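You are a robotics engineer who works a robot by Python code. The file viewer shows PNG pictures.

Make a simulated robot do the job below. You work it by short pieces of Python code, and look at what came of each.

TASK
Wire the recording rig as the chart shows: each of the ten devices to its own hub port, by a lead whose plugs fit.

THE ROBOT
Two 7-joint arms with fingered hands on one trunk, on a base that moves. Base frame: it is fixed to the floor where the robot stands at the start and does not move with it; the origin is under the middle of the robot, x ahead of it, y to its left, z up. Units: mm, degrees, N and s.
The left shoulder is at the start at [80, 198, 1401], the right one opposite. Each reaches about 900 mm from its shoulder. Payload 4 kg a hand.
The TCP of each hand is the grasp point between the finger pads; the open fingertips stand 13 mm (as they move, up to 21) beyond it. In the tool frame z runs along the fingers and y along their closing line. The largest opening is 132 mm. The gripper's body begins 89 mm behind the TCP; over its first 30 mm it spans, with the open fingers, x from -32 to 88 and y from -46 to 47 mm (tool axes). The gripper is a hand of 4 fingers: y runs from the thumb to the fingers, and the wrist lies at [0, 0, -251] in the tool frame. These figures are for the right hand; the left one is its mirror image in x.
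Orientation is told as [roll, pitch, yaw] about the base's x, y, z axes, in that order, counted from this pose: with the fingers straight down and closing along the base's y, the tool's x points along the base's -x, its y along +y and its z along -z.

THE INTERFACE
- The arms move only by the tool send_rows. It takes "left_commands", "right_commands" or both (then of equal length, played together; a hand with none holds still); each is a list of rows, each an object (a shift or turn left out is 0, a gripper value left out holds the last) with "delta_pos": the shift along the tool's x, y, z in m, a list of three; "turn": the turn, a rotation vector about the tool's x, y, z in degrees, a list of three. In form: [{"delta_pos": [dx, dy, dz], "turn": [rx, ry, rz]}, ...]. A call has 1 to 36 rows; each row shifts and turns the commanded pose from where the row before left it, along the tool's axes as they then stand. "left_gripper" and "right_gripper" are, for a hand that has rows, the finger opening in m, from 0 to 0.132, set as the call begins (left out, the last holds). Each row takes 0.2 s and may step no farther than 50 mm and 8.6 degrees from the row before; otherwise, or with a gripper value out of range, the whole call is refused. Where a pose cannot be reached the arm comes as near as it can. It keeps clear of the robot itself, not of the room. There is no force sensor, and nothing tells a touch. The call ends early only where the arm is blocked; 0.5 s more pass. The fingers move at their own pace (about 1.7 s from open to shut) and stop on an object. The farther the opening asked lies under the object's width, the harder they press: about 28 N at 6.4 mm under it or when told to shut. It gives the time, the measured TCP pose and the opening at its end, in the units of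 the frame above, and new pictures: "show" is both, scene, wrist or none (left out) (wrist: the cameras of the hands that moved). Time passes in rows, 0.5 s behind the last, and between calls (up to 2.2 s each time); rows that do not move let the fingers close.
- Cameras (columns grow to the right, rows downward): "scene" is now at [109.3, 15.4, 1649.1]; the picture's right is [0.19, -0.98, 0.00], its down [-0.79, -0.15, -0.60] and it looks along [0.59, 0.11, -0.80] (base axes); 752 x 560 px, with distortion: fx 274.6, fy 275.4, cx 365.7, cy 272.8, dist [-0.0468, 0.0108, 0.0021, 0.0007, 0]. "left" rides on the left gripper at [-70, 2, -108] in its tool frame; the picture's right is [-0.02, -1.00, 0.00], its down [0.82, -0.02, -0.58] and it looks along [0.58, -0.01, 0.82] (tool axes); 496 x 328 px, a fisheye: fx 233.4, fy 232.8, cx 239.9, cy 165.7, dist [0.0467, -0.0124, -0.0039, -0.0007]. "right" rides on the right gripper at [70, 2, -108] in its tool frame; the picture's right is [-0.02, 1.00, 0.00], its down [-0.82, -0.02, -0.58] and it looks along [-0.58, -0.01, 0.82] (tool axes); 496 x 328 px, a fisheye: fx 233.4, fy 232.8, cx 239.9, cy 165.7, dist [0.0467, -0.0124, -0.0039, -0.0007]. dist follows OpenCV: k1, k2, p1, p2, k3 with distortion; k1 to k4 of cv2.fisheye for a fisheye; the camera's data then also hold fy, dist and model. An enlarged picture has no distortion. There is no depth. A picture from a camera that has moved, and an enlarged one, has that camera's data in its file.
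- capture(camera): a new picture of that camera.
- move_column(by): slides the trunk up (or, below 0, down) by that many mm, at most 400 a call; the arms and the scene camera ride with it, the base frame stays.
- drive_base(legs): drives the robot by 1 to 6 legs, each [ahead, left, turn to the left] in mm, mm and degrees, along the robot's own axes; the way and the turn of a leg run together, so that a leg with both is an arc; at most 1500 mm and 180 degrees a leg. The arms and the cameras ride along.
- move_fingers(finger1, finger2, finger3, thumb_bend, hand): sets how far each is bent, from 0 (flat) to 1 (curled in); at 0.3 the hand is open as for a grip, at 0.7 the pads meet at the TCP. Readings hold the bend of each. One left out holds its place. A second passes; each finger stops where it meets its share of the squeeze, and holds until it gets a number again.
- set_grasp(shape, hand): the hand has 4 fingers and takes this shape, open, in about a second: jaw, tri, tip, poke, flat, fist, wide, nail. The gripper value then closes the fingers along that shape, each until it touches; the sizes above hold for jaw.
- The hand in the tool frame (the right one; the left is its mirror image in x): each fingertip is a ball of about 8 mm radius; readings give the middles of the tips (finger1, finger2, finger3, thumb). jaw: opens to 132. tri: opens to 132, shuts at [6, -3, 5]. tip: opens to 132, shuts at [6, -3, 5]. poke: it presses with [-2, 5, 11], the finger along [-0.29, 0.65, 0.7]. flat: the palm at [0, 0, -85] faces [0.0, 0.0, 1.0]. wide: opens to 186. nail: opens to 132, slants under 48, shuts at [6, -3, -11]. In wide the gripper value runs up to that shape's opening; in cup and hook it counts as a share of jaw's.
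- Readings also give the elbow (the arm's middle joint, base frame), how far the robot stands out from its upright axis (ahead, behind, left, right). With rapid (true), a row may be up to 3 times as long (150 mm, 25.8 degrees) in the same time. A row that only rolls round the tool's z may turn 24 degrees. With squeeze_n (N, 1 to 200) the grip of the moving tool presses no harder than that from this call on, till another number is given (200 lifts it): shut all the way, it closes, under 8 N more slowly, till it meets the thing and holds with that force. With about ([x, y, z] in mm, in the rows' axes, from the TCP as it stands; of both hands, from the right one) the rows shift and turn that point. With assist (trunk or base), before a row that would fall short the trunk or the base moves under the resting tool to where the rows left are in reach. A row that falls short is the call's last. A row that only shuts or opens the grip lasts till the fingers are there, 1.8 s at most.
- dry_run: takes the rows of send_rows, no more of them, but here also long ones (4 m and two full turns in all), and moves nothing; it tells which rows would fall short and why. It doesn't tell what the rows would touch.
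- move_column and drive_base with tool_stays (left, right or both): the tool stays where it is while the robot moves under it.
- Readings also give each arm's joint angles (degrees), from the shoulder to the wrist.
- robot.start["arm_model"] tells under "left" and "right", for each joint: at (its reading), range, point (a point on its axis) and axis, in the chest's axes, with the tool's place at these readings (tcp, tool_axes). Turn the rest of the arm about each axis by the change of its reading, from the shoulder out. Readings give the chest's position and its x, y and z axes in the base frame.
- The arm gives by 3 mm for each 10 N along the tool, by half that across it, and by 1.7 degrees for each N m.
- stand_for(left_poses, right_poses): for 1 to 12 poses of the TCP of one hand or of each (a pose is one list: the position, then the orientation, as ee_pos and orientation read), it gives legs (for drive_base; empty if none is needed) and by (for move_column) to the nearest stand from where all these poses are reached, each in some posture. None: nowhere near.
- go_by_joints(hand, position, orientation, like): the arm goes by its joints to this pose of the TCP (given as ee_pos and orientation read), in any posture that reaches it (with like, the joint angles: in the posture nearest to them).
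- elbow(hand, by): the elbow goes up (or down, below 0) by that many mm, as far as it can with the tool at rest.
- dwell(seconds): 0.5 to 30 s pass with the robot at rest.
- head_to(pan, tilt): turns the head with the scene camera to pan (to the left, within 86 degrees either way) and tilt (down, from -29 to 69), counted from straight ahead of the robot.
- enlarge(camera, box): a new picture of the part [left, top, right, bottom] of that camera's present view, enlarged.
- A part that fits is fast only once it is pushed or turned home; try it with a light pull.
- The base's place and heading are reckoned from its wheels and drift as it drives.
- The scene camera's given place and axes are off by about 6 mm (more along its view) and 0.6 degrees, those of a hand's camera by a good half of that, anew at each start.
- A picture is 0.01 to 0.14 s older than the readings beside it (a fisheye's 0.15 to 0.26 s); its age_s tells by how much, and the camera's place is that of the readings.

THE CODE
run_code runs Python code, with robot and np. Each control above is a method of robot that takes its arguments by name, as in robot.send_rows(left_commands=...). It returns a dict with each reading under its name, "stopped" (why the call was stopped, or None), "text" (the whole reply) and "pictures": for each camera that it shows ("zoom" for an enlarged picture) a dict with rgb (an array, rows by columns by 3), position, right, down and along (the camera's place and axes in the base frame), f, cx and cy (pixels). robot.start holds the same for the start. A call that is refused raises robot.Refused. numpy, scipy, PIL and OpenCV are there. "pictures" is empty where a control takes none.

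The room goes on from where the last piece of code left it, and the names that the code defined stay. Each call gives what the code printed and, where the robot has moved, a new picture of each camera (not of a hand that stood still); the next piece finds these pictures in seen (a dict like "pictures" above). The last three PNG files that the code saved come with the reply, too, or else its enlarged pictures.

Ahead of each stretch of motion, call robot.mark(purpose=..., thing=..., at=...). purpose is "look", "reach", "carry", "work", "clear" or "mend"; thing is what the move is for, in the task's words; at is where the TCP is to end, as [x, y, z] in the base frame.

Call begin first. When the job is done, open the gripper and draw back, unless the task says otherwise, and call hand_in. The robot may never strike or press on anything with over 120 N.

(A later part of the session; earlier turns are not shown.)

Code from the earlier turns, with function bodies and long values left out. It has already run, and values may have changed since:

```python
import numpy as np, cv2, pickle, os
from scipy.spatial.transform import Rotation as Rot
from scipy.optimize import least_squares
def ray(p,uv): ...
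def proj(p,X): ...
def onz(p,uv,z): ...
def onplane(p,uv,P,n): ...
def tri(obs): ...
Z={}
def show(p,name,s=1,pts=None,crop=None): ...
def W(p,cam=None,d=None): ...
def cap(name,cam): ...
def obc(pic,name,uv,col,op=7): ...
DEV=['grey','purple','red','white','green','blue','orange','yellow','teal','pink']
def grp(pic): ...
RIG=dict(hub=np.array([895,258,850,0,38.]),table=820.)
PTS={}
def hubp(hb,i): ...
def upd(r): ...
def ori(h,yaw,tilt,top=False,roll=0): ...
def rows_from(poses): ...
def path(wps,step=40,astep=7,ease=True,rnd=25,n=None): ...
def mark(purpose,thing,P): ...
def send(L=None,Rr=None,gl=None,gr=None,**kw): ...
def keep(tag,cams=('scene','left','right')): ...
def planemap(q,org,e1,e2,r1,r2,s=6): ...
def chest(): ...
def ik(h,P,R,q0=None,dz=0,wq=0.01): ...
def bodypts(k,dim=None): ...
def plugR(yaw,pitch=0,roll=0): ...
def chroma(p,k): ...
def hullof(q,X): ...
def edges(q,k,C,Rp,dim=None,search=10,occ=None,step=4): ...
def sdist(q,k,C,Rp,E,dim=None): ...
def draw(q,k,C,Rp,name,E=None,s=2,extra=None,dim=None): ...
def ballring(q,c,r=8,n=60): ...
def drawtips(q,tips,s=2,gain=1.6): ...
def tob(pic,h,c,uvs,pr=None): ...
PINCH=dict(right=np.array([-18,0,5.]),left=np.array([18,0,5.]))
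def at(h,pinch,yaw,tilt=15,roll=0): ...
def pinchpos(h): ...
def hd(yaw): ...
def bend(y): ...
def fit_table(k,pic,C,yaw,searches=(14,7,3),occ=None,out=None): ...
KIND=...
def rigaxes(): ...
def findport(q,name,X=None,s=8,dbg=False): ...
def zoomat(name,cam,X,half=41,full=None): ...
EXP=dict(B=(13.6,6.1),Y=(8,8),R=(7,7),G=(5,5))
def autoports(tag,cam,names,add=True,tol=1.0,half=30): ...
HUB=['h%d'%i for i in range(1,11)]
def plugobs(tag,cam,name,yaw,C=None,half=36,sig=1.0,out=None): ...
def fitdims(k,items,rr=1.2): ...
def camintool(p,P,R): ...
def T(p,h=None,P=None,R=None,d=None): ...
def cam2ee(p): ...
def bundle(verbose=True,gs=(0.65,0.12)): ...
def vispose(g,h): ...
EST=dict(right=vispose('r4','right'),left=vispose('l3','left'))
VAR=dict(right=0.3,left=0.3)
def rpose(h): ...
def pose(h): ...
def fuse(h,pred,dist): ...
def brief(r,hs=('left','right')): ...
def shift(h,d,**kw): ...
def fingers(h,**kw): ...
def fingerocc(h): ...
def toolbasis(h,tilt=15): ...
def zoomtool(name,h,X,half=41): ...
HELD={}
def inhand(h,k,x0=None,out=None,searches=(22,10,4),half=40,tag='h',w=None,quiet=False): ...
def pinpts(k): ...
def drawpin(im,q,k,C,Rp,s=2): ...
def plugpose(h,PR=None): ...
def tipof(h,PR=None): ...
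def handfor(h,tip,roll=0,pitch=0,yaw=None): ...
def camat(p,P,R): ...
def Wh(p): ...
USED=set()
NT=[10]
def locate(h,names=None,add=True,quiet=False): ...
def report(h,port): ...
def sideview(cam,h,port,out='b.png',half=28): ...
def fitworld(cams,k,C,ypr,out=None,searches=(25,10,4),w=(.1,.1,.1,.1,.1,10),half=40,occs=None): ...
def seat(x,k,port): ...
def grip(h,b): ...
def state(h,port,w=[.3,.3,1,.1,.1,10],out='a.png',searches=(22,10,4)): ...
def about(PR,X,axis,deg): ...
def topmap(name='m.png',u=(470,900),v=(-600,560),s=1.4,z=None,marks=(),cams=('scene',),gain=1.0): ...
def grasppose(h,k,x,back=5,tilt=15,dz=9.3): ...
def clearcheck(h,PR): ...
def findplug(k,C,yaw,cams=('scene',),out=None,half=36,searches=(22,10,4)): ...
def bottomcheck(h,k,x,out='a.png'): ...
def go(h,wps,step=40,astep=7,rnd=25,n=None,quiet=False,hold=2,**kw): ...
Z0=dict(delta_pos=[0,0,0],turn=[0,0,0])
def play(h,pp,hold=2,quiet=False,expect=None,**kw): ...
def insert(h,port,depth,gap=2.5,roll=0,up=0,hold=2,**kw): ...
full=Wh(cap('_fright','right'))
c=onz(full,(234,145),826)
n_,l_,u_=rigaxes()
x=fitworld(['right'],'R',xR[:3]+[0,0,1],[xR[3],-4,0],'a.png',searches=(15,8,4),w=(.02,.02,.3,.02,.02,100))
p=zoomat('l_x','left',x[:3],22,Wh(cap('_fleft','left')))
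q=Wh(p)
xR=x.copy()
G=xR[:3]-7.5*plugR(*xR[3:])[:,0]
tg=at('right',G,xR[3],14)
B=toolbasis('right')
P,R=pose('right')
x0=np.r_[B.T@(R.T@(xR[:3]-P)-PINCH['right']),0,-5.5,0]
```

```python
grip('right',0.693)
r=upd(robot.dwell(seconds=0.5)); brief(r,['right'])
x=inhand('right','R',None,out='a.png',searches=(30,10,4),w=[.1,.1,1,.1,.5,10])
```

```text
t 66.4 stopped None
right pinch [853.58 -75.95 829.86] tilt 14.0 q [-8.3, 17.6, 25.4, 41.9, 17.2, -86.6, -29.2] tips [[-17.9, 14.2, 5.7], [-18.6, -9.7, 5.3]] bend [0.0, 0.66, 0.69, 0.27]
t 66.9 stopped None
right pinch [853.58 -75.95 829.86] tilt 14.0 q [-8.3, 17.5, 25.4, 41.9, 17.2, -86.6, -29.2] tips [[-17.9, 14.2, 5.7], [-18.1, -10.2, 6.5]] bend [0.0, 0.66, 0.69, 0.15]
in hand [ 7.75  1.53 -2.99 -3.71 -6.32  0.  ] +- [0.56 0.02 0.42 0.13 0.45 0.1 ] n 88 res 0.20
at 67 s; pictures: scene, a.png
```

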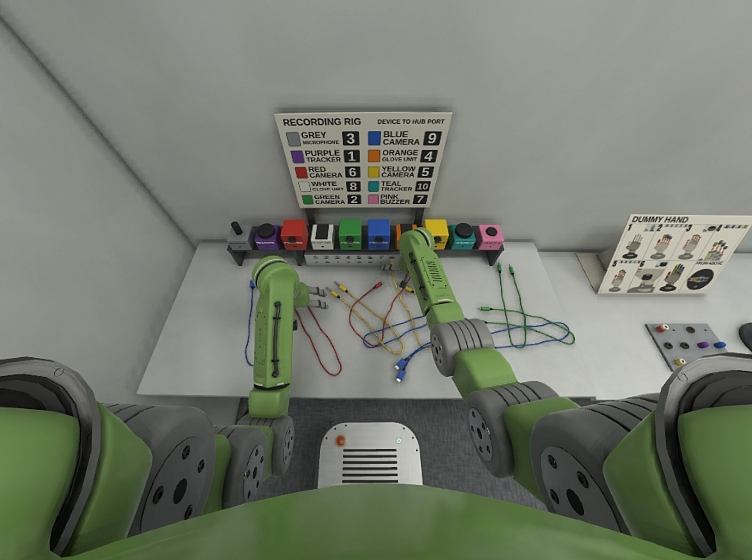

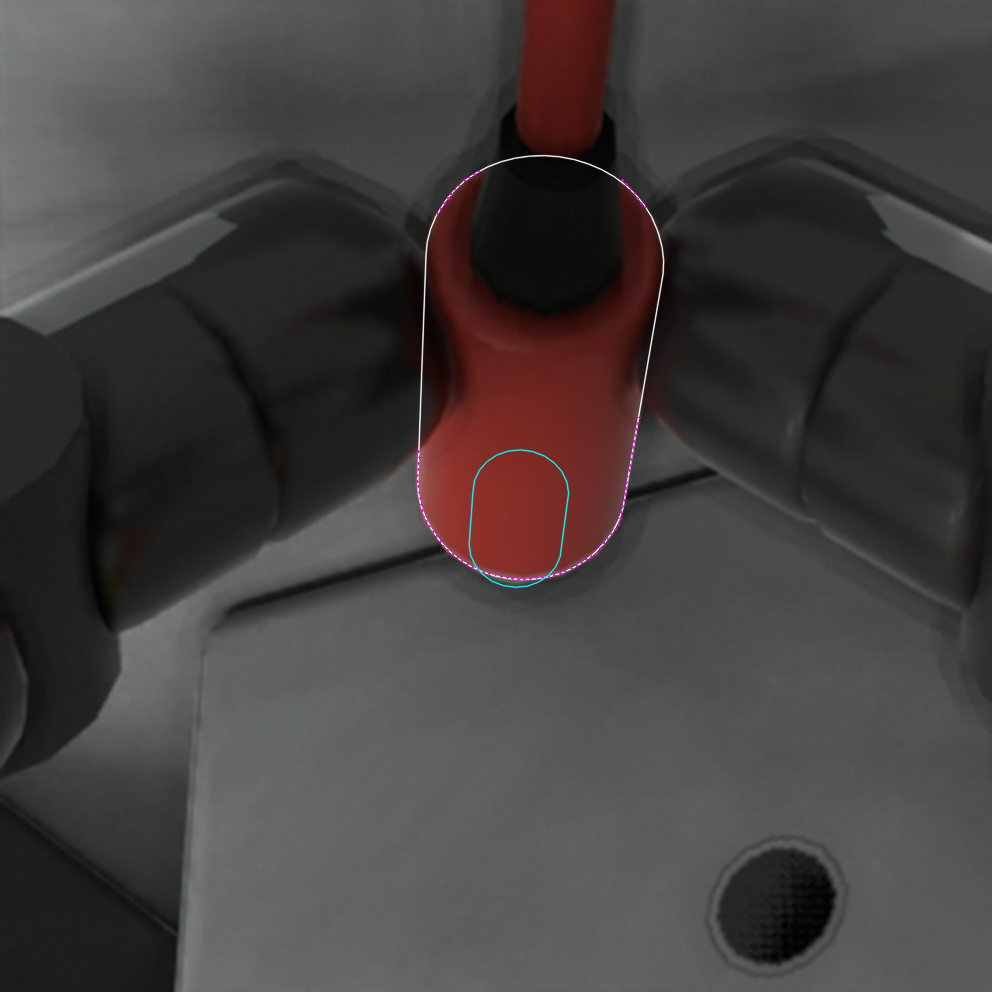

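```python
P,R=pose('right'); HELD['right'][1][3]=-3; HELD['right'][1][4]=-3
tg=handfor('right',PTS['h10']-8*n_); mark('carry','red plug to hub port 10',tg[0])
go('right',[(P+[-6,2,12],R),(tg[0]+[-3,0,0],tg[1]),tg],step=10,astep=6,rnd=8,hold=2)
state('right','h10',w=[.1,.1,1,.1,.3,10],searches=(40,22,10,4))
```

```text
right read-pred [ 0.25 -1.73 -1.03] [-0.59 -0.45 -1.76] rot [-0.24  0.03 -0.1 ]
t 69.1 stopped None
right pinch [844.37 -76.29 852.21] tilt 18.0 q [-4.4, 6.0, 31.4, 54.2, 24.5, -87.4, -62.3] tips [[-18.3, 15.8, 7.0], [-17.7, -10.4, 5.3]] bend [0.0, 0.65, 0.68, 0.16]
in hand [ 8.17  0.86 -4.01 -7.14 -5.12  0.  ] +- [0.54 0.02 0.41 0.12 0.46 0.1 ] n 98 res 0.18
tip-port (in,left,up) [-8.19 -3.12 -2.33] yaw -4.3 pitch -2.1 roll 0.0
pinch [843.81 -76.56 852.33]
at 69 s; pictures: scene, right, a.png
```

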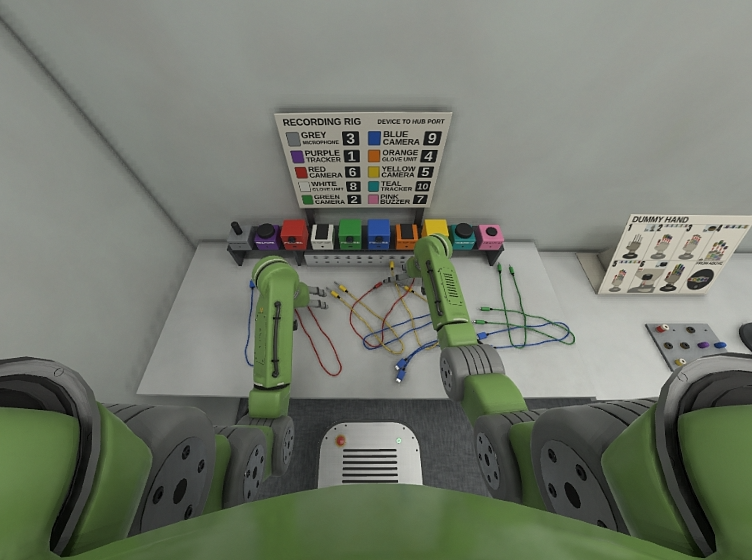

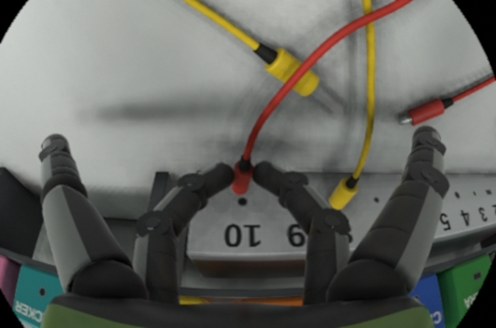

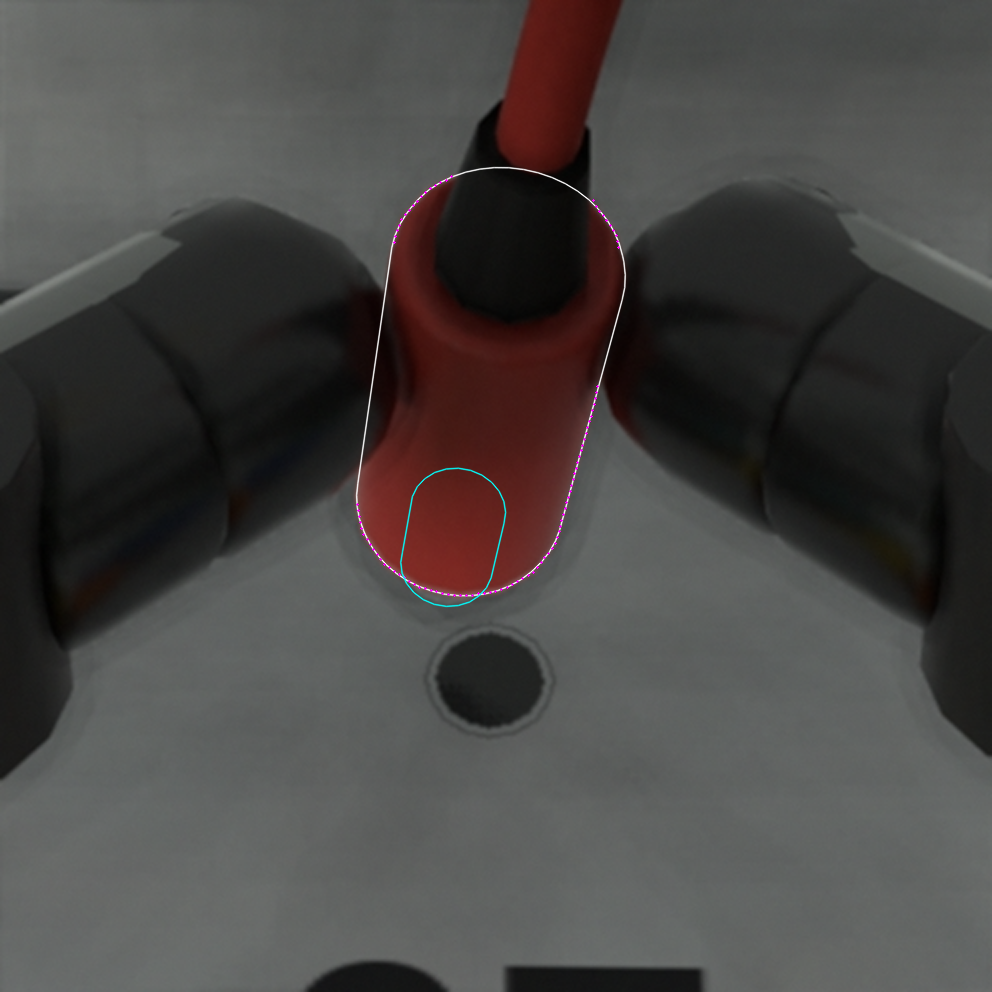

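```python
grip('right',0.693)
r=upd(robot.dwell(seconds=0.5)); brief(r,['right'])
state('right','h10',w=[.1,.1,1,.1,.3,10],searches=(40,22,10,4)); locate('left',quiet=True); sideview('left','right','h10',half=20)
```

```text
t 70.2 stopped None
right pinch [843.81 -76.56 852.33] tilt 18.0 q [-4.4, 6.0, 31.4, 54.2, 24.4, -87.3, -62.3] tips [[-17.4, 12.1, 6.7], [-17.9, -9.8, 5.6]] bend [0.0, 0.66, 0.69, 0.23]
t 70.7 stopped None
right pinch [843.81 -76.56 852.33] tilt 18.0 q [-4.4, 6.0, 31.4, 54.2, 24.4, -87.3, -62.3] tips [[-17.4, 12.1, 6.7], [-17.9, -9.8, 5.6]] bend [0.0, 0.66, 0.69, 0.23]
in hand [ 8.11  0.65 -3.31 -6.23 -4.45  0.  ] +- [0.69 0.05 0.54 0.31 0.73 0.1 ] n 77 res 0.21
tip-port (in,left,up) [-8.16 -2.95 -1.1 ] yaw -3.4 pitch -1.5 roll -0.0
pinch [843.9  -76.51 852.62]
at 71 s; pictures: scene, right, a.png, b.png
```

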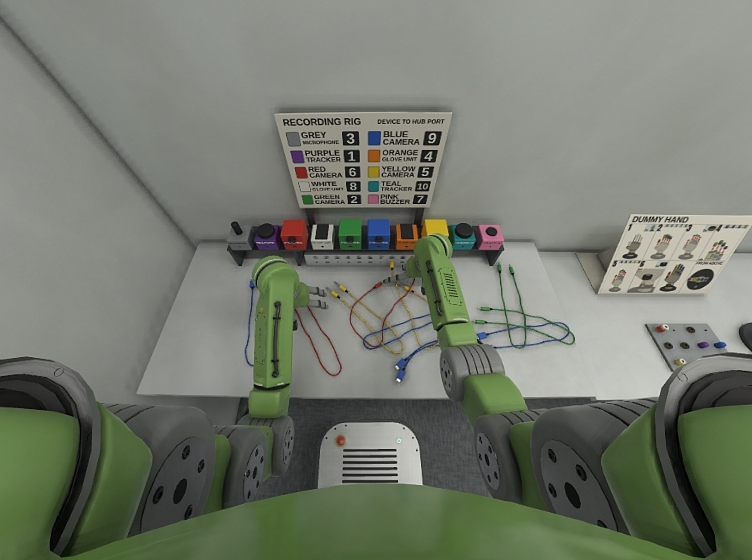

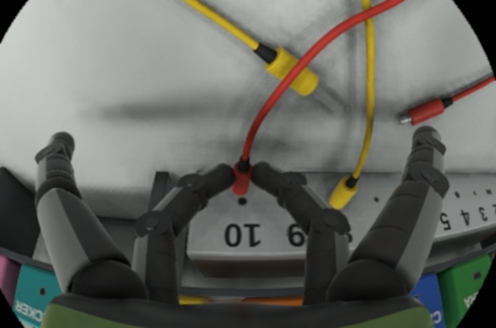

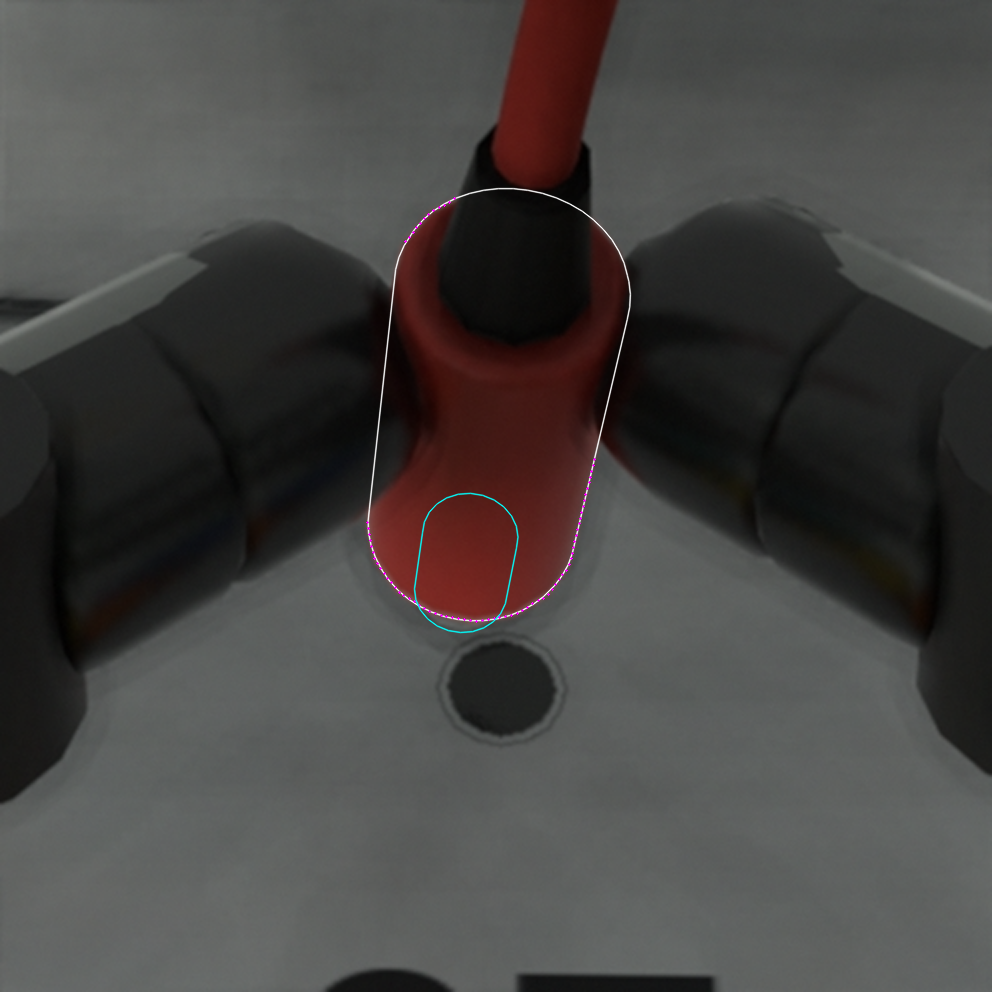

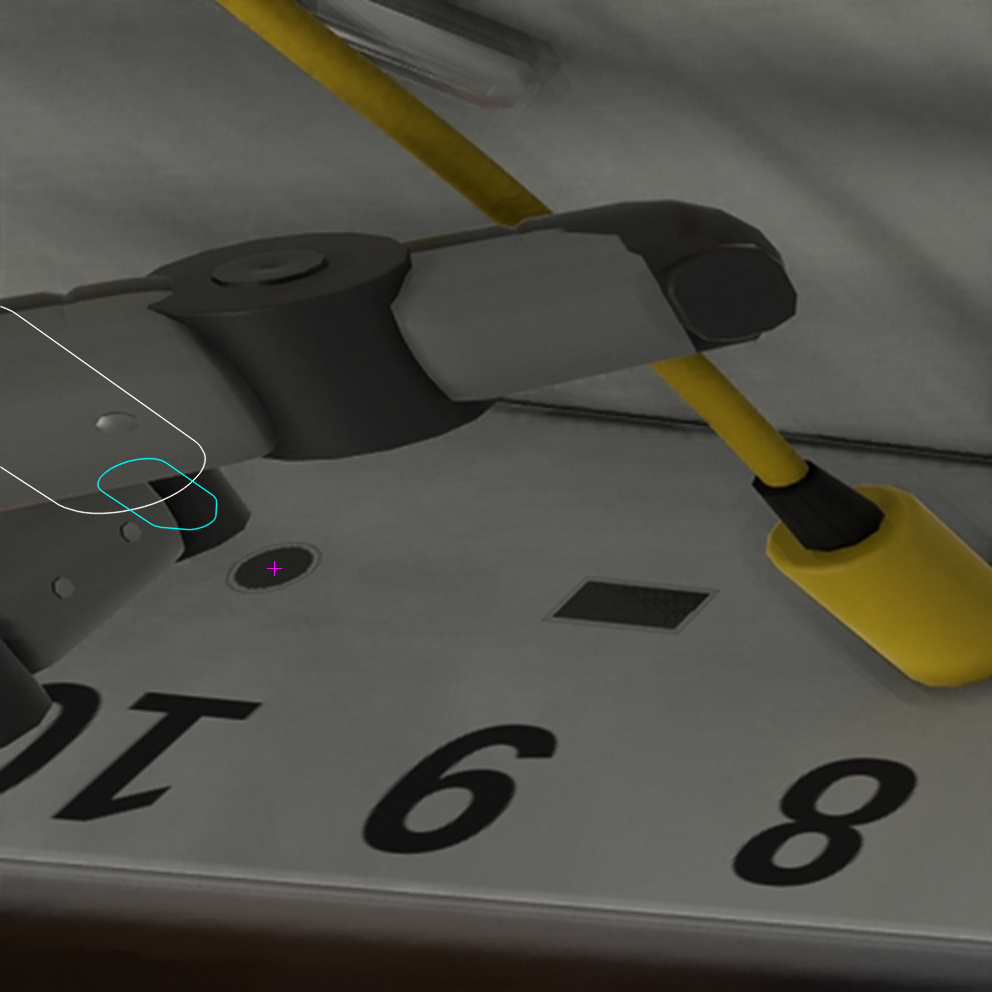

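```python
tg=handfor('right',PTS['h10']-1.5*n_); mark('work','red plug into hub port 10',handfor('right',PTS['h10']+9*n_)[0])
go('right',[tg],n=3,hold=2)
state('right','h10',w=[.1,.1,1,.1,.3,10],searches=(20,10,4))
```

```text
right read-pred [1.11 0.16 0.14] [ 1.27 -0.17 -0.85] rot [-0.06 -0.12 -0.03]
t 71.7 stopped None
right pinch [851.05 -75.45 852.82] tilt 19.5 q [-3.8, 6.6, 30.4, 54.3, 24.7, -84.9, -67.3] tips [[-17.4, 12.1, 6.7], [-17.9, -9.8, 5.6]] bend [0.0, 0.66, 0.69, 0.23]
in hand [ 7.51  0.66 -2.96 -6.51 -4.6   0.  ] +- [0.65 0.05 0.5  0.32 0.68 0.1 ] n 76 res 0.19
tip-port (in,left,up) [-3.02 -0.36  0.86] yaw -0.1 pitch -0.0 roll -0.1
pinch [849.63 -75.72 853.49]
at 73 s; pictures: scene, right, a.png
```

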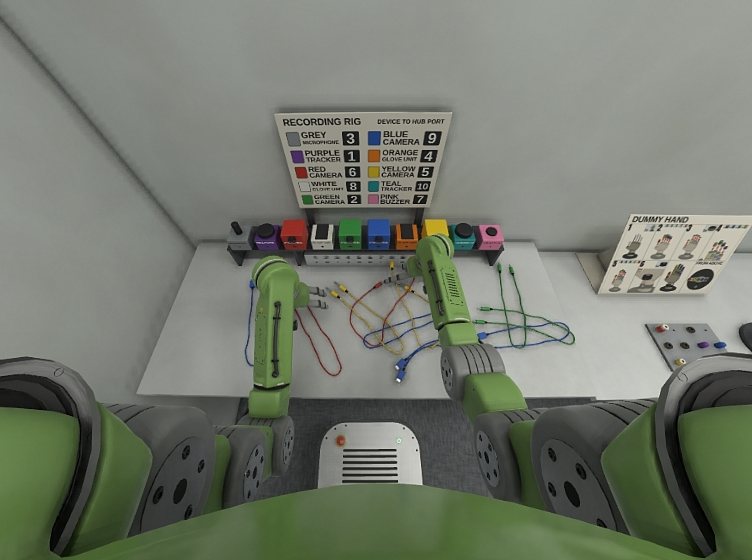

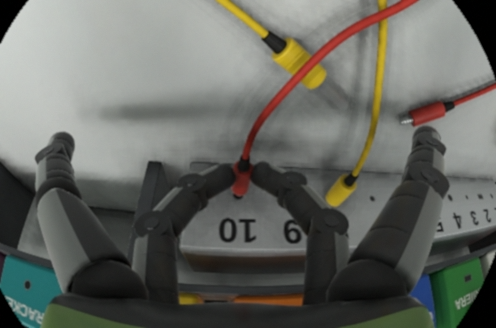

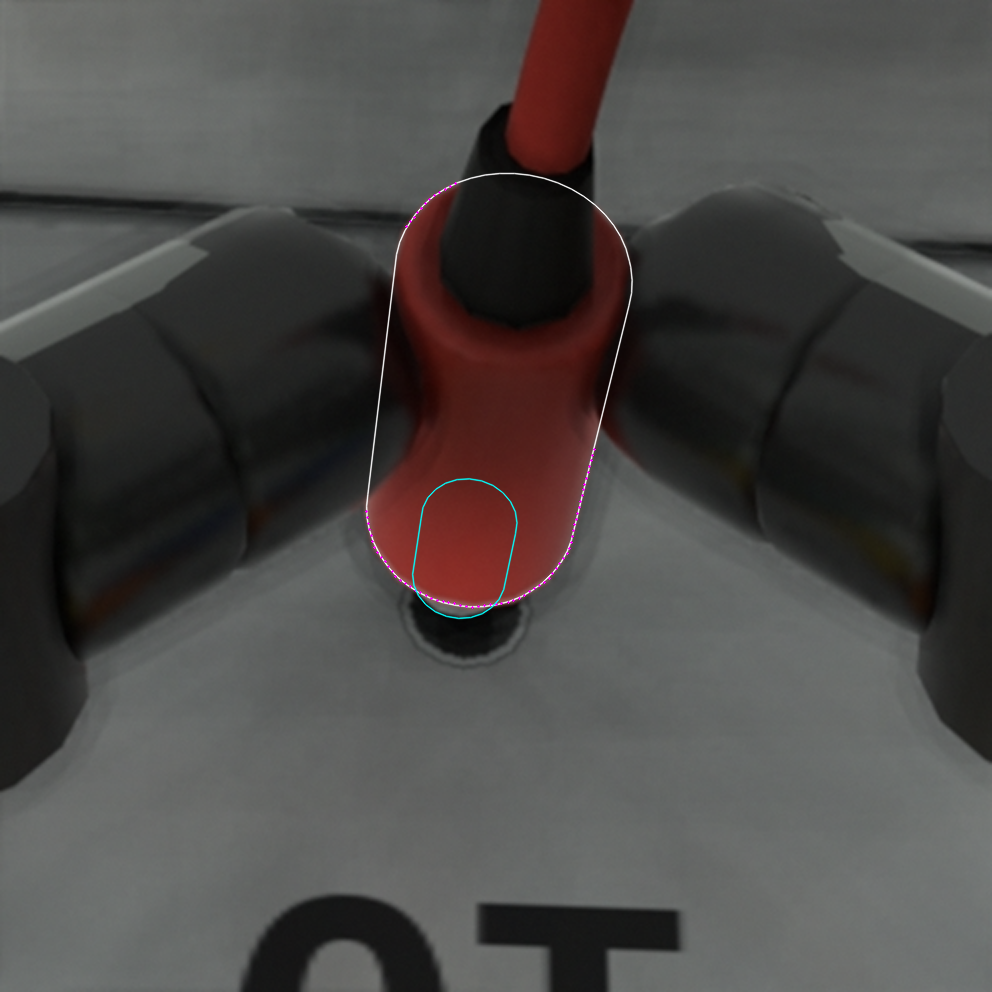

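```python
def locate(h,names=None,add=False,quiet=False,sp=0.9):
    P,R=pose(h); full=camat(cap('_f'+h,h),P,R); ob_=[]; NT[0]+=1
    for n in (names or HUB+DEV):
        if n in USED: continue
        v=PTS[n]-full['position']
        if v@full['along']/np.linalg.norm(v)<0.42 or np.linalg.norm(v)>460: continue
        uv=proj(full,PTS[n])
        if np.hypot(uv[0]-240,uv[1]-166)>262: continue
        nm='%s%d_%s'%(h[0],NT[0],n); p=zoomat(nm,h,PTS[n],24,full)
        if p is None: continue
        q=camat(p,P,R); f=findport(q,n)
        if f is not None and abs(f[1][0]-EXP[KIND[n]][0])<0.7 and abs(f[1][1]-EXP[KIND[n]][1])<0.8: ob_.append((nm,n,ray(T(p),proj(q,f[0]))))
        if not add or not ob_ or ob_[-1][0]!=nm: del Z[nm]
    if not ob_: print('no ports seen'); return None
    def pr(x): return P+x[:3],Rot.from_rotvec(np.radians(x[3:])).as_matrix()@R
    def f(x):
        Pp,Rr=pr(x); e=[]
        for nm,n,(o,d) in ob_:
            v=Rr.T@(PTS[n]-Pp)-o; L=np.linalg.norm(v); e.append(np.cross(v,d)/np.hypot(0.06,L*0.0004))
        return np.r_[np.ravel(e),x[:3]/sp,x[3:]/0.08]
    s=least_squares(f,np.zeros(6),loss='soft_l1',f_scale=2); sd=np.sqrt(np.diag(np.linalg.inv(s.jac.T@s.jac)))
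    EST[h]=pr(s.x); VAR[h]=0.1
    if not quiet: print('locate',[o[1] for o in ob_],'corr',s.x,'+-',sd[:3],'max res %.1f'%abs(s.fun[:-6]).max())
    return s.x
locate('right'); report('right','h10')
```

```text
locate ['h1', 'h2', 'h3', 'h4', 'h7', 'green', 'teal'] corr [ 1.29  0.47 -0.5   0.05  0.01  0.23] +- [0.11 0.15 0.09] max res 0.6
tip-port (in,left,up) [-1.75  0.32  0.36] yaw 0.1 pitch -0.0 roll -0.0
at 76 s; pictures: 764_zoom.png, 765_zoom.png, 766_zoom.png
```

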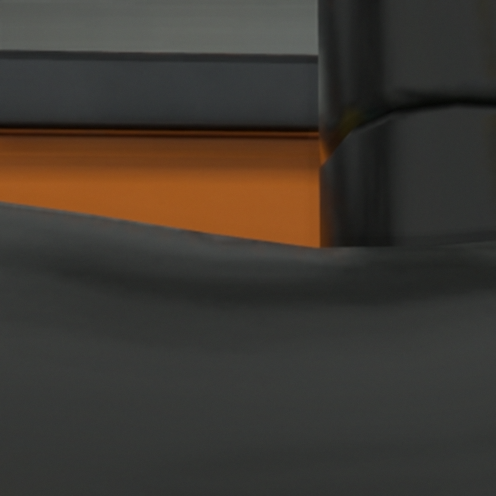

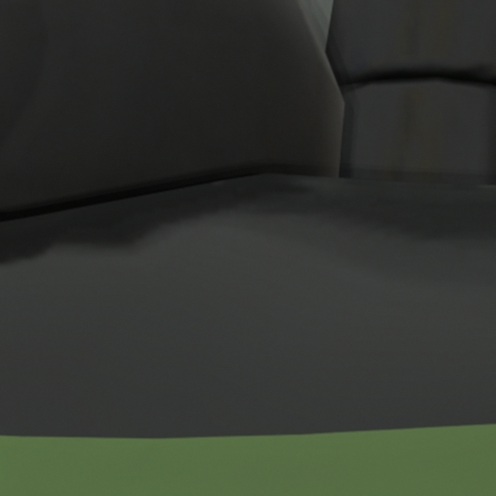

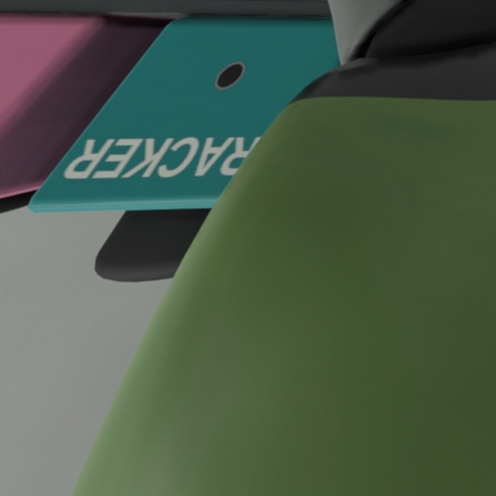

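```python
x=inhand('right','R',None,searches=(10,4),w=[.1,.1,1,.1,.3,10]); e=report('right','h10')
P0=pinchpos('right'); P,R=pose('right')
play('right',path([(P,R),(P+(4.5-e[0])*n_+[0,0.1,-0.2],R)],n=3,ease=False),hold=2)
state('right','h10',w=[.1,.1,1,.1,.3,10],searches=(30,10,4)); print('moved',pinchpos('right')-P0)
```

```text
in hand [ 7.9   0.77 -5.07 -6.52 -3.03  0.  ] +- [0.88 0.03 0.67 0.14 0.71 0.1 ] n 77 res 0.25
tip-port (in,left,up) [-1.22  0.47 -1.11] yaw 0.1 pitch 1.5 roll -0.0
  right read-pred [ 1.38 -1.74  0.61] [-0.49  0.66 -0.69] rot [-0.01 -0.02  0.04]
t 80.1 stopped None
right pinch [856.83 -75.36 852.78] tilt 19.6 q [-3.7, 8.1, 29.8, 53.1, 24.7, -84.5, -68.1] tips [[-18.1, 7.1, 4.4], [-18.0, -8.9, 4.9]] bend [0.0, 0.71, 0.69, 0.23]
in hand [14.25  1.75 -5.01 -5.76 -2.87  0.  ] +- [2.79 1.97 1.   9.87 3.34 0.1 ] n 3 res 0.12
tip-port (in,left,up) [10.53  2.77 -0.34] yaw 0.9 pitch 1.7 roll -0.1
pinch [856.51 -74.97 853.13]
moved [5.6  0.21 0.14]
at 80 s; pictures: scene, right, a.png
```

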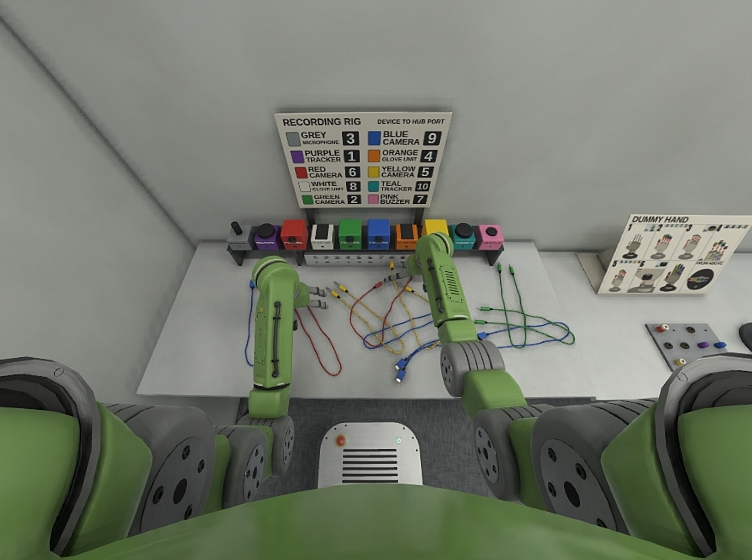

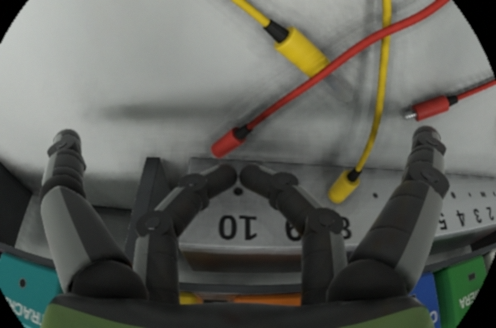

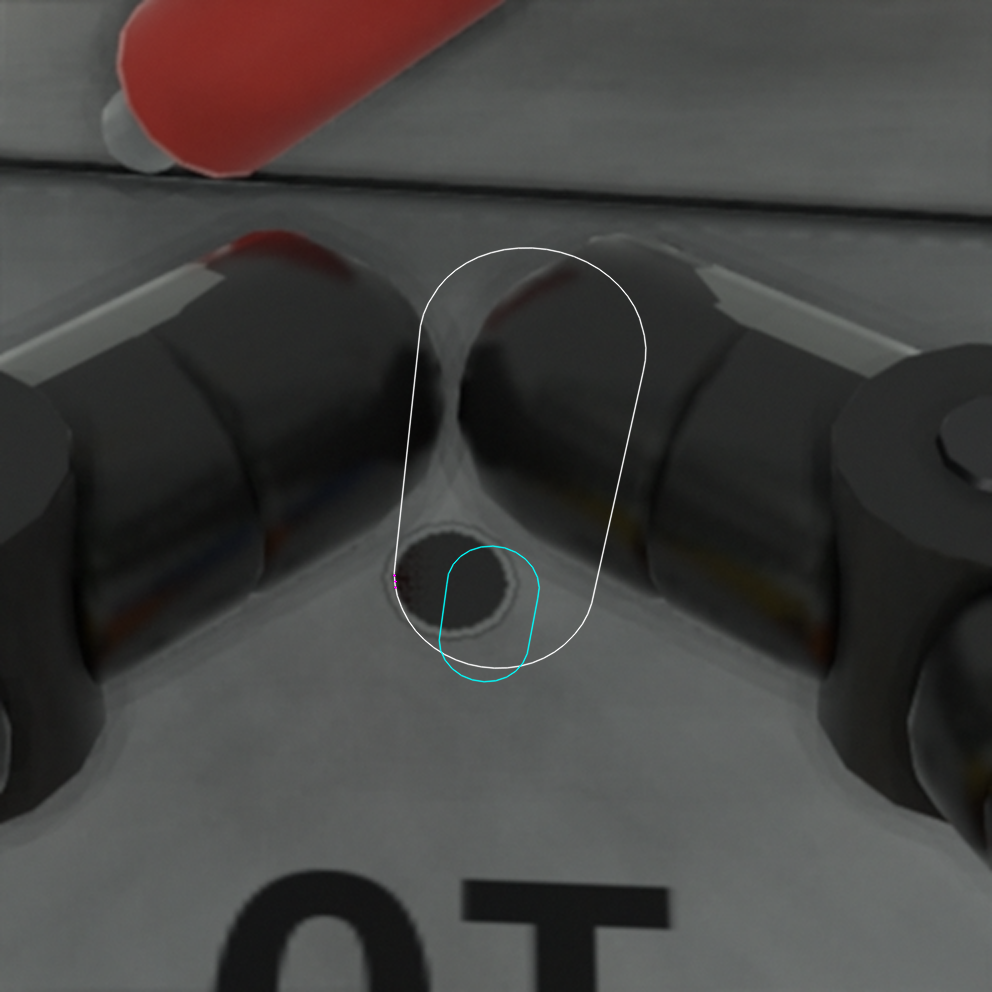

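```python
locate('right')
full=Wh(cap('_fright','right')); c=onz(full,(230,141),827); print(c)
x=fitworld(['right'],'R',c,[-48,-4,0],'a.png',searches=(40,15,8,4),w=(.02,.02,.3,.02,.02,100)); xR=x
topmap('b.png',u=(560,890),v=(-300,300),s=2.6)
topmap('c.png',u=(700,890),v=(-200,120),s=3.5,cams=('right',),gain=1.3)
```

```text
locate ['h2', 'h3', 'h4', 'h7', 'h10', 'teal'] corr [-0.01 -0.    0.    0.    0.01 -0.  ] +- [0.1  0.08 0.09] max res 0.3
[855.09 -82.14 827.  ]
plug [856.66 -83.42 827.72 -32.88  -6.59  -0.  ] n [177] res 0.19
at 80 s; pictures: a.png, b.png, c.png
```

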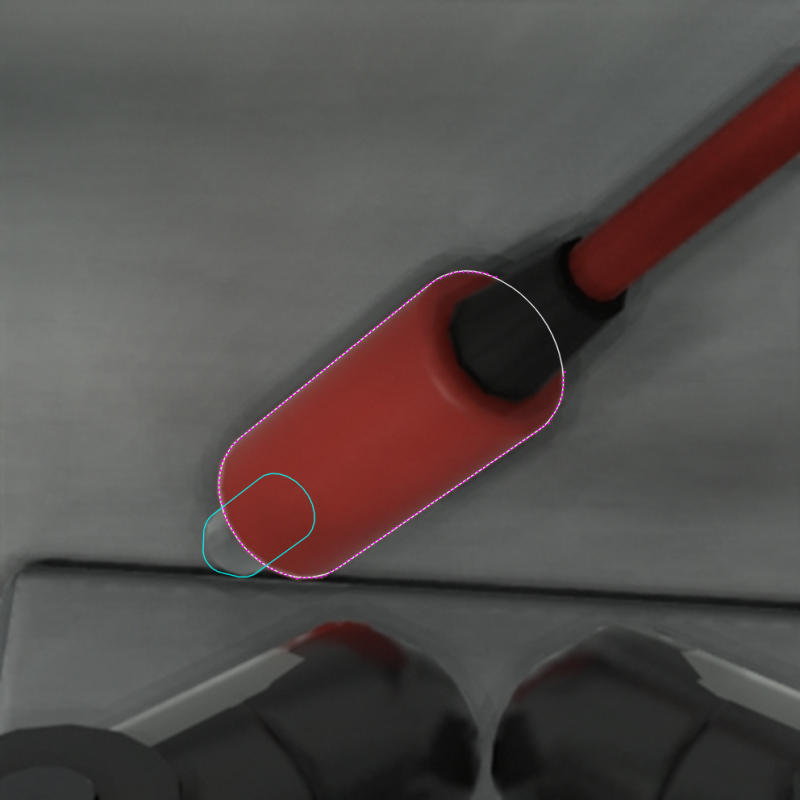

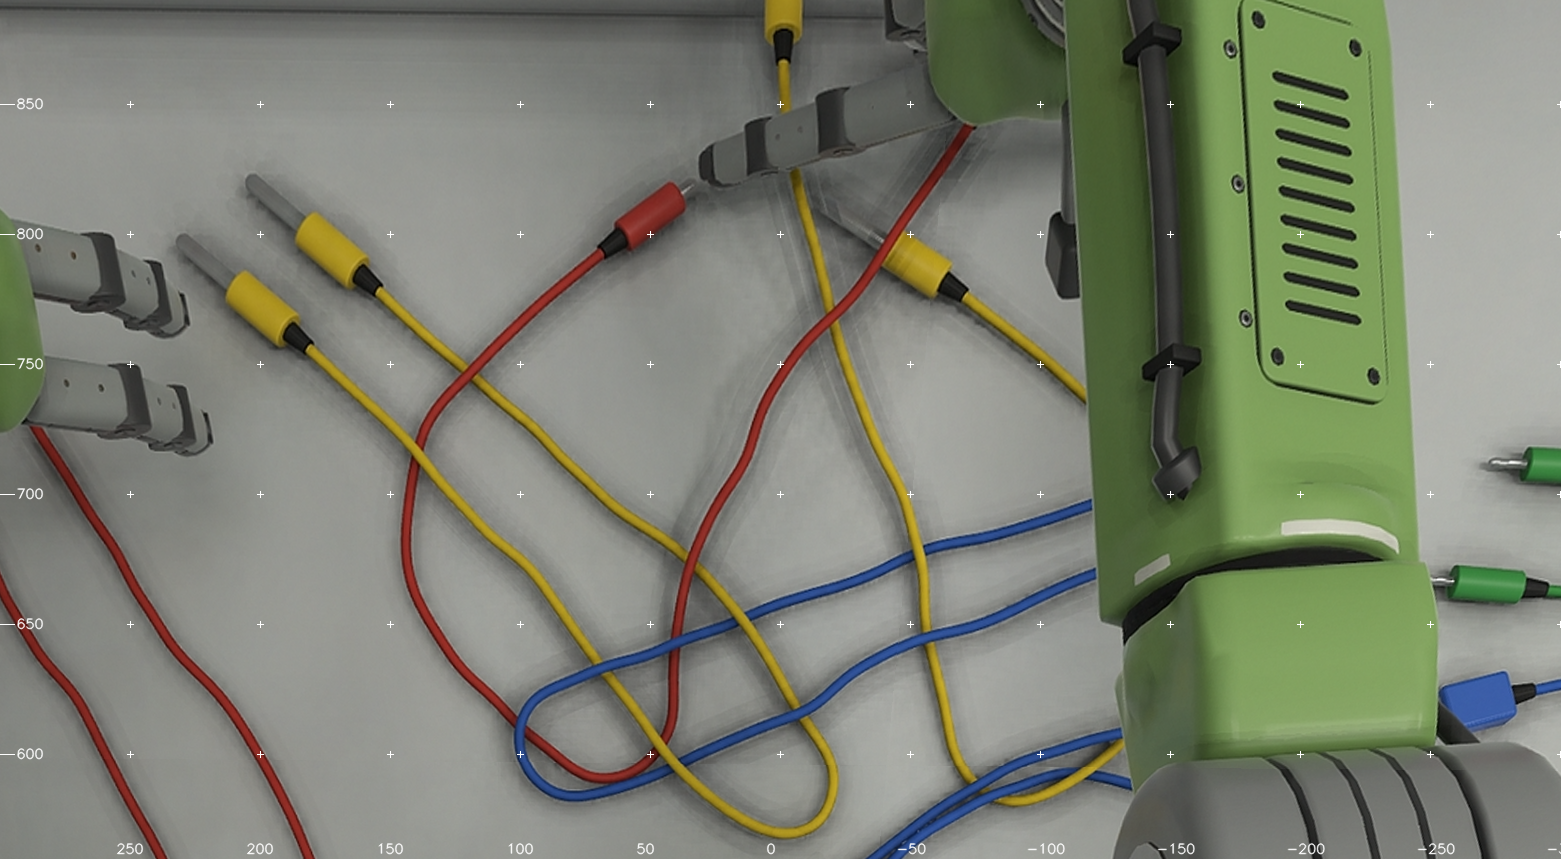

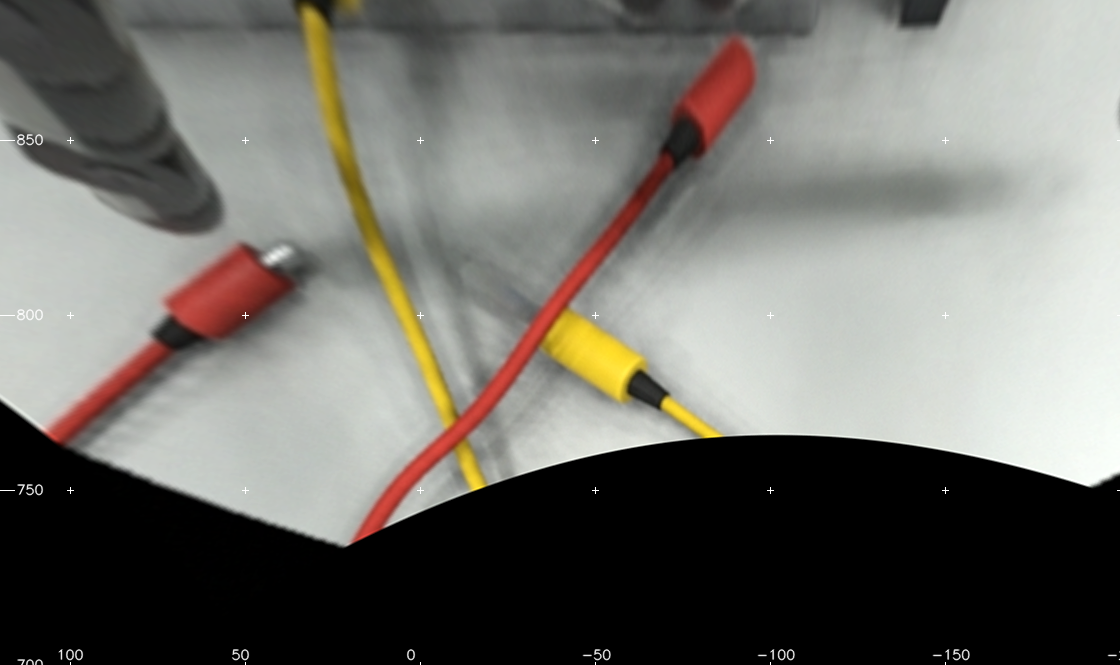

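```python
G=xR[:3]-7*plugR(*xR[3:])[:,0]; G[2]=RIG['table']+10.0
tg=at('right',G,-29,15); mark('mend','red plug dropped by hub port 10',tg[0])
grip('right',0.635)
go('right',[(tg[0]+[-1,0,24],tg[1]),tg],step=12,astep=7,rnd=8,squeeze_n=12,hold=1)
grip('right',0.693)
P,R=pose('right'); t2=at('right',[800,-132,RIG['table']+10.5],-58,15); mark('mend','red plug dropped by hub port 10',t2[0])
go('right',[(P+[-12,-4,12],R),(t2[0]+[0,0,12],t2[1]),t2],step=18,astep=7,rnd=8,hold=0)
grip('right',0.62)
show(cap('x','right'),'a.png',2)
```

```text
t 81.0 stopped None
right pinch [856.5  -74.97 853.13] tilt 19.6 q [-3.7, 8.1, 29.8, 53.1, 24.7, -84.5, -68.1] tips [[-18.2, 18.9, 4.8], [-17.7, -19.3, 4.7]] bend [0.0, 0.63, 0.63, 0.21]
  right read-pred [ 0.48  0.48 -0.28] [-0.84 -0.14 -1.3 ] rot [ 0.09 -0.08  0.15]
t 83.3 stopped None
right pinch [850.76 -79.53 829.97] tilt 15.0 q [-8.7, 16.2, 26.9, 41.6, 15.7, -86.3, -25.6] tips [[-18.2, 18.9, 4.8], [-17.7, -19.3, 4.7]] bend [0.0, 0.63, 0.63, 0.19]
t 84.5 stopped None
right pinch [850.76 -79.53 829.97] tilt 15.0 q [-8.7, 16.1, 27.0, 41.7, 15.7, -86.5, -25.5] tips [[-18.2, 11.3, 5.6], [-17.9, -13.4, 6.8]] bend [0.0, 0.68, 0.66, 0.17]
  right read-pred [1.47 0.49 2.22] [-0.89  0.48  1.73] rot [ 0.12 -0.09 -0.55]
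t 86.6 stopped None
right pinch [ 800.   -131.84  831.81] tilt 14.9 q [-6.5, 9.1, 30.9, 47.2, 15.7, -96.8, 5.7] tips [[-18.1, 9.4, 6.0], [-17.7, -14.9, 7.8]] bend [0.01, 0.69, 0.65, 0.17]
t 87.9 stopped None
right pinch [ 800.   -131.84  831.81] tilt 14.9 q [-6.5, 9.1, 30.9, 47.2, 15.7, -97.0, 5.7] tips [[-17.9, 19.4, 4.9], [-18.1, -18.4, 8.6]] bend [0.0, 0.63, 0.63, 0.2]
at 88 s; pictures: scene, right, a.png
```

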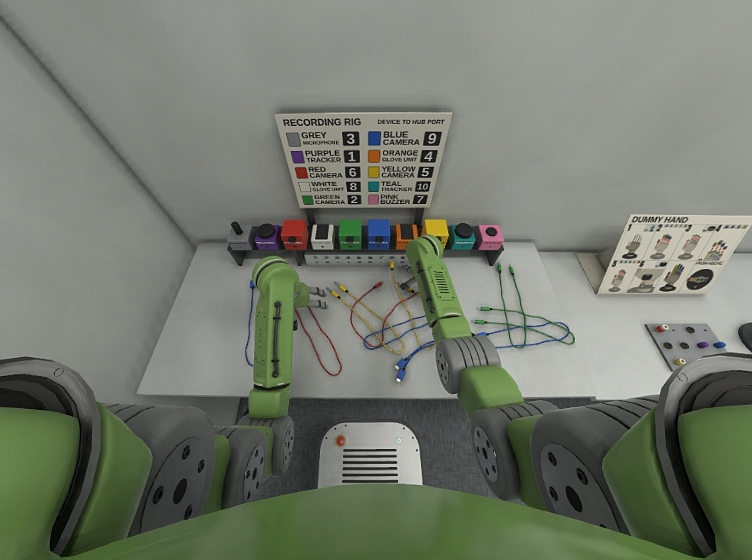

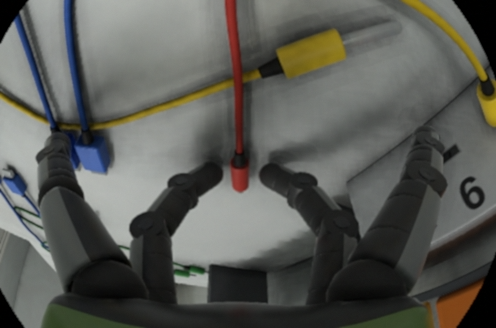

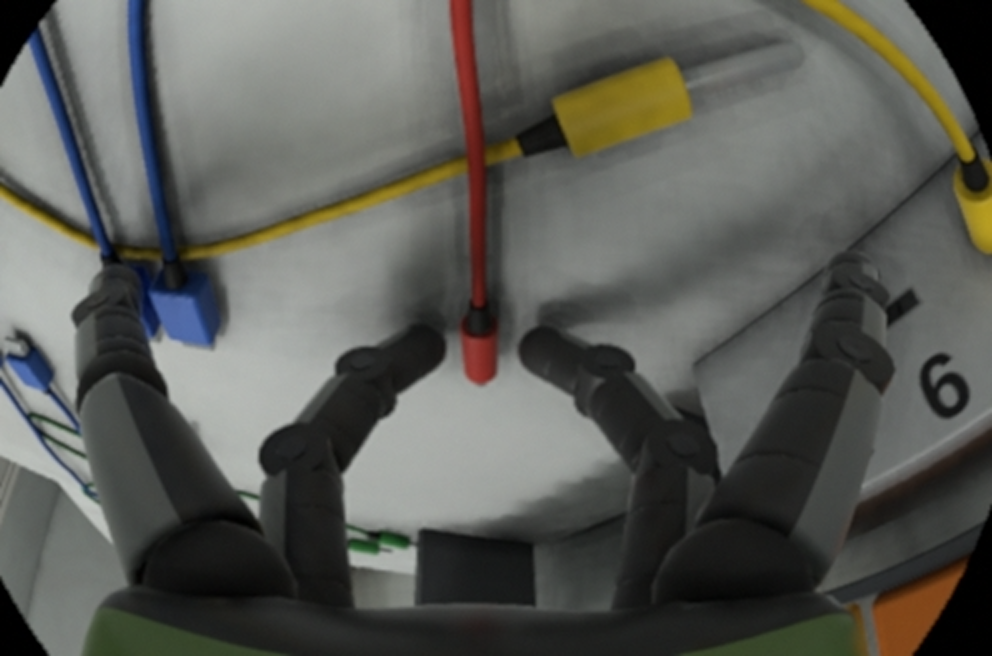

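```python
locate('right')
x=fitworld(['right'],'R',plugpose('right')[0]*[1,1,0]+[0,0,826.5],[-58,-1,0],'b.png',searches=(50,25,8,4),w=(.02,.02,.3,.02,.02,100)); xR=x
P,R=pose('right'); t1=at('right',[780,-124,868],-58,0)
G=xR[:3]-6*hd(xR[3]); t2=at('right',[G[0],G[1],RIG['table']+26],xR[3],0)
mark('reach','red plug',t2[0])
go('right',[(P+[-4,0,18],R),t1],step=20,rnd=10,hold=0)
r=upd(robot.set_grasp(shape='nail',hand='right')); brief(r,['right'])
rows=rows_from(path([pose('right'),t2],n=6))+[Z0]*3
r=send(Rr=rows,gr=24,squeeze_n=5); fuse('right',t2,30); brief(r,['right']); print(r['right_fingertips'],r['right_grip_width'])
show(cap('x','right'),'a.png',2)
```

```text
no ports seen
plug [ 803.04 -137.22  826.33  -58.86   -2.06    0.  ] n [172] res 0.20
  right read-pred [-0.28 -0.63 -0.2 ] [-0.62  0.3  -0.05] rot [-0.03  0.    0.17]
t 89.4 stopped None
right pinch [ 779.82 -124.06  867.94] tilt 0.0 q [-0.5, 7.2, 40.1, 45.8, 37.5, -113.8, 5.7] tips [[-17.7, 20.9, 5.0], [-17.3, -21.1, 6.2]] bend [0.0, 0.62, 0.62, 0.17]
t 90.3 stopped None
right pinch [ 779.82 -124.06  867.94] tilt 0.0 q [-0.5, 7.3, 40.0, 45.8, 37.5, -113.8, 5.8] tips [[-17.8, 73.2, 5.0], [-17.7, -73.0, 4.6]] bend [0.3, 0.31, 0.31, 0.31]
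  right read-pred [ 2.35 -0.68 -0.61] [-1.71  0.01 -0.52] rot [0.03 0.32 0.02]
t 92.6 stopped None
right pinch [ 800.06 -132.24  845.98] tilt 0.3 q [0.4, 15.6, 32.3, 39.8, 33.9, -106.6, 2.2] tips [[-18.1, 19.7, -11.5], [-17.5, -19.3, -11.5]] bend [0.69, 0.69, 0.69, 0.51]
[[16.9, 19.1, -11.3], [-18.1, 19.7, -11.5], [-17.5, -19.3, -11.5], [17.9, -22.2, -10.4]] 25.4
at 93 s; pictures: scene, right, b.png, a.png
```

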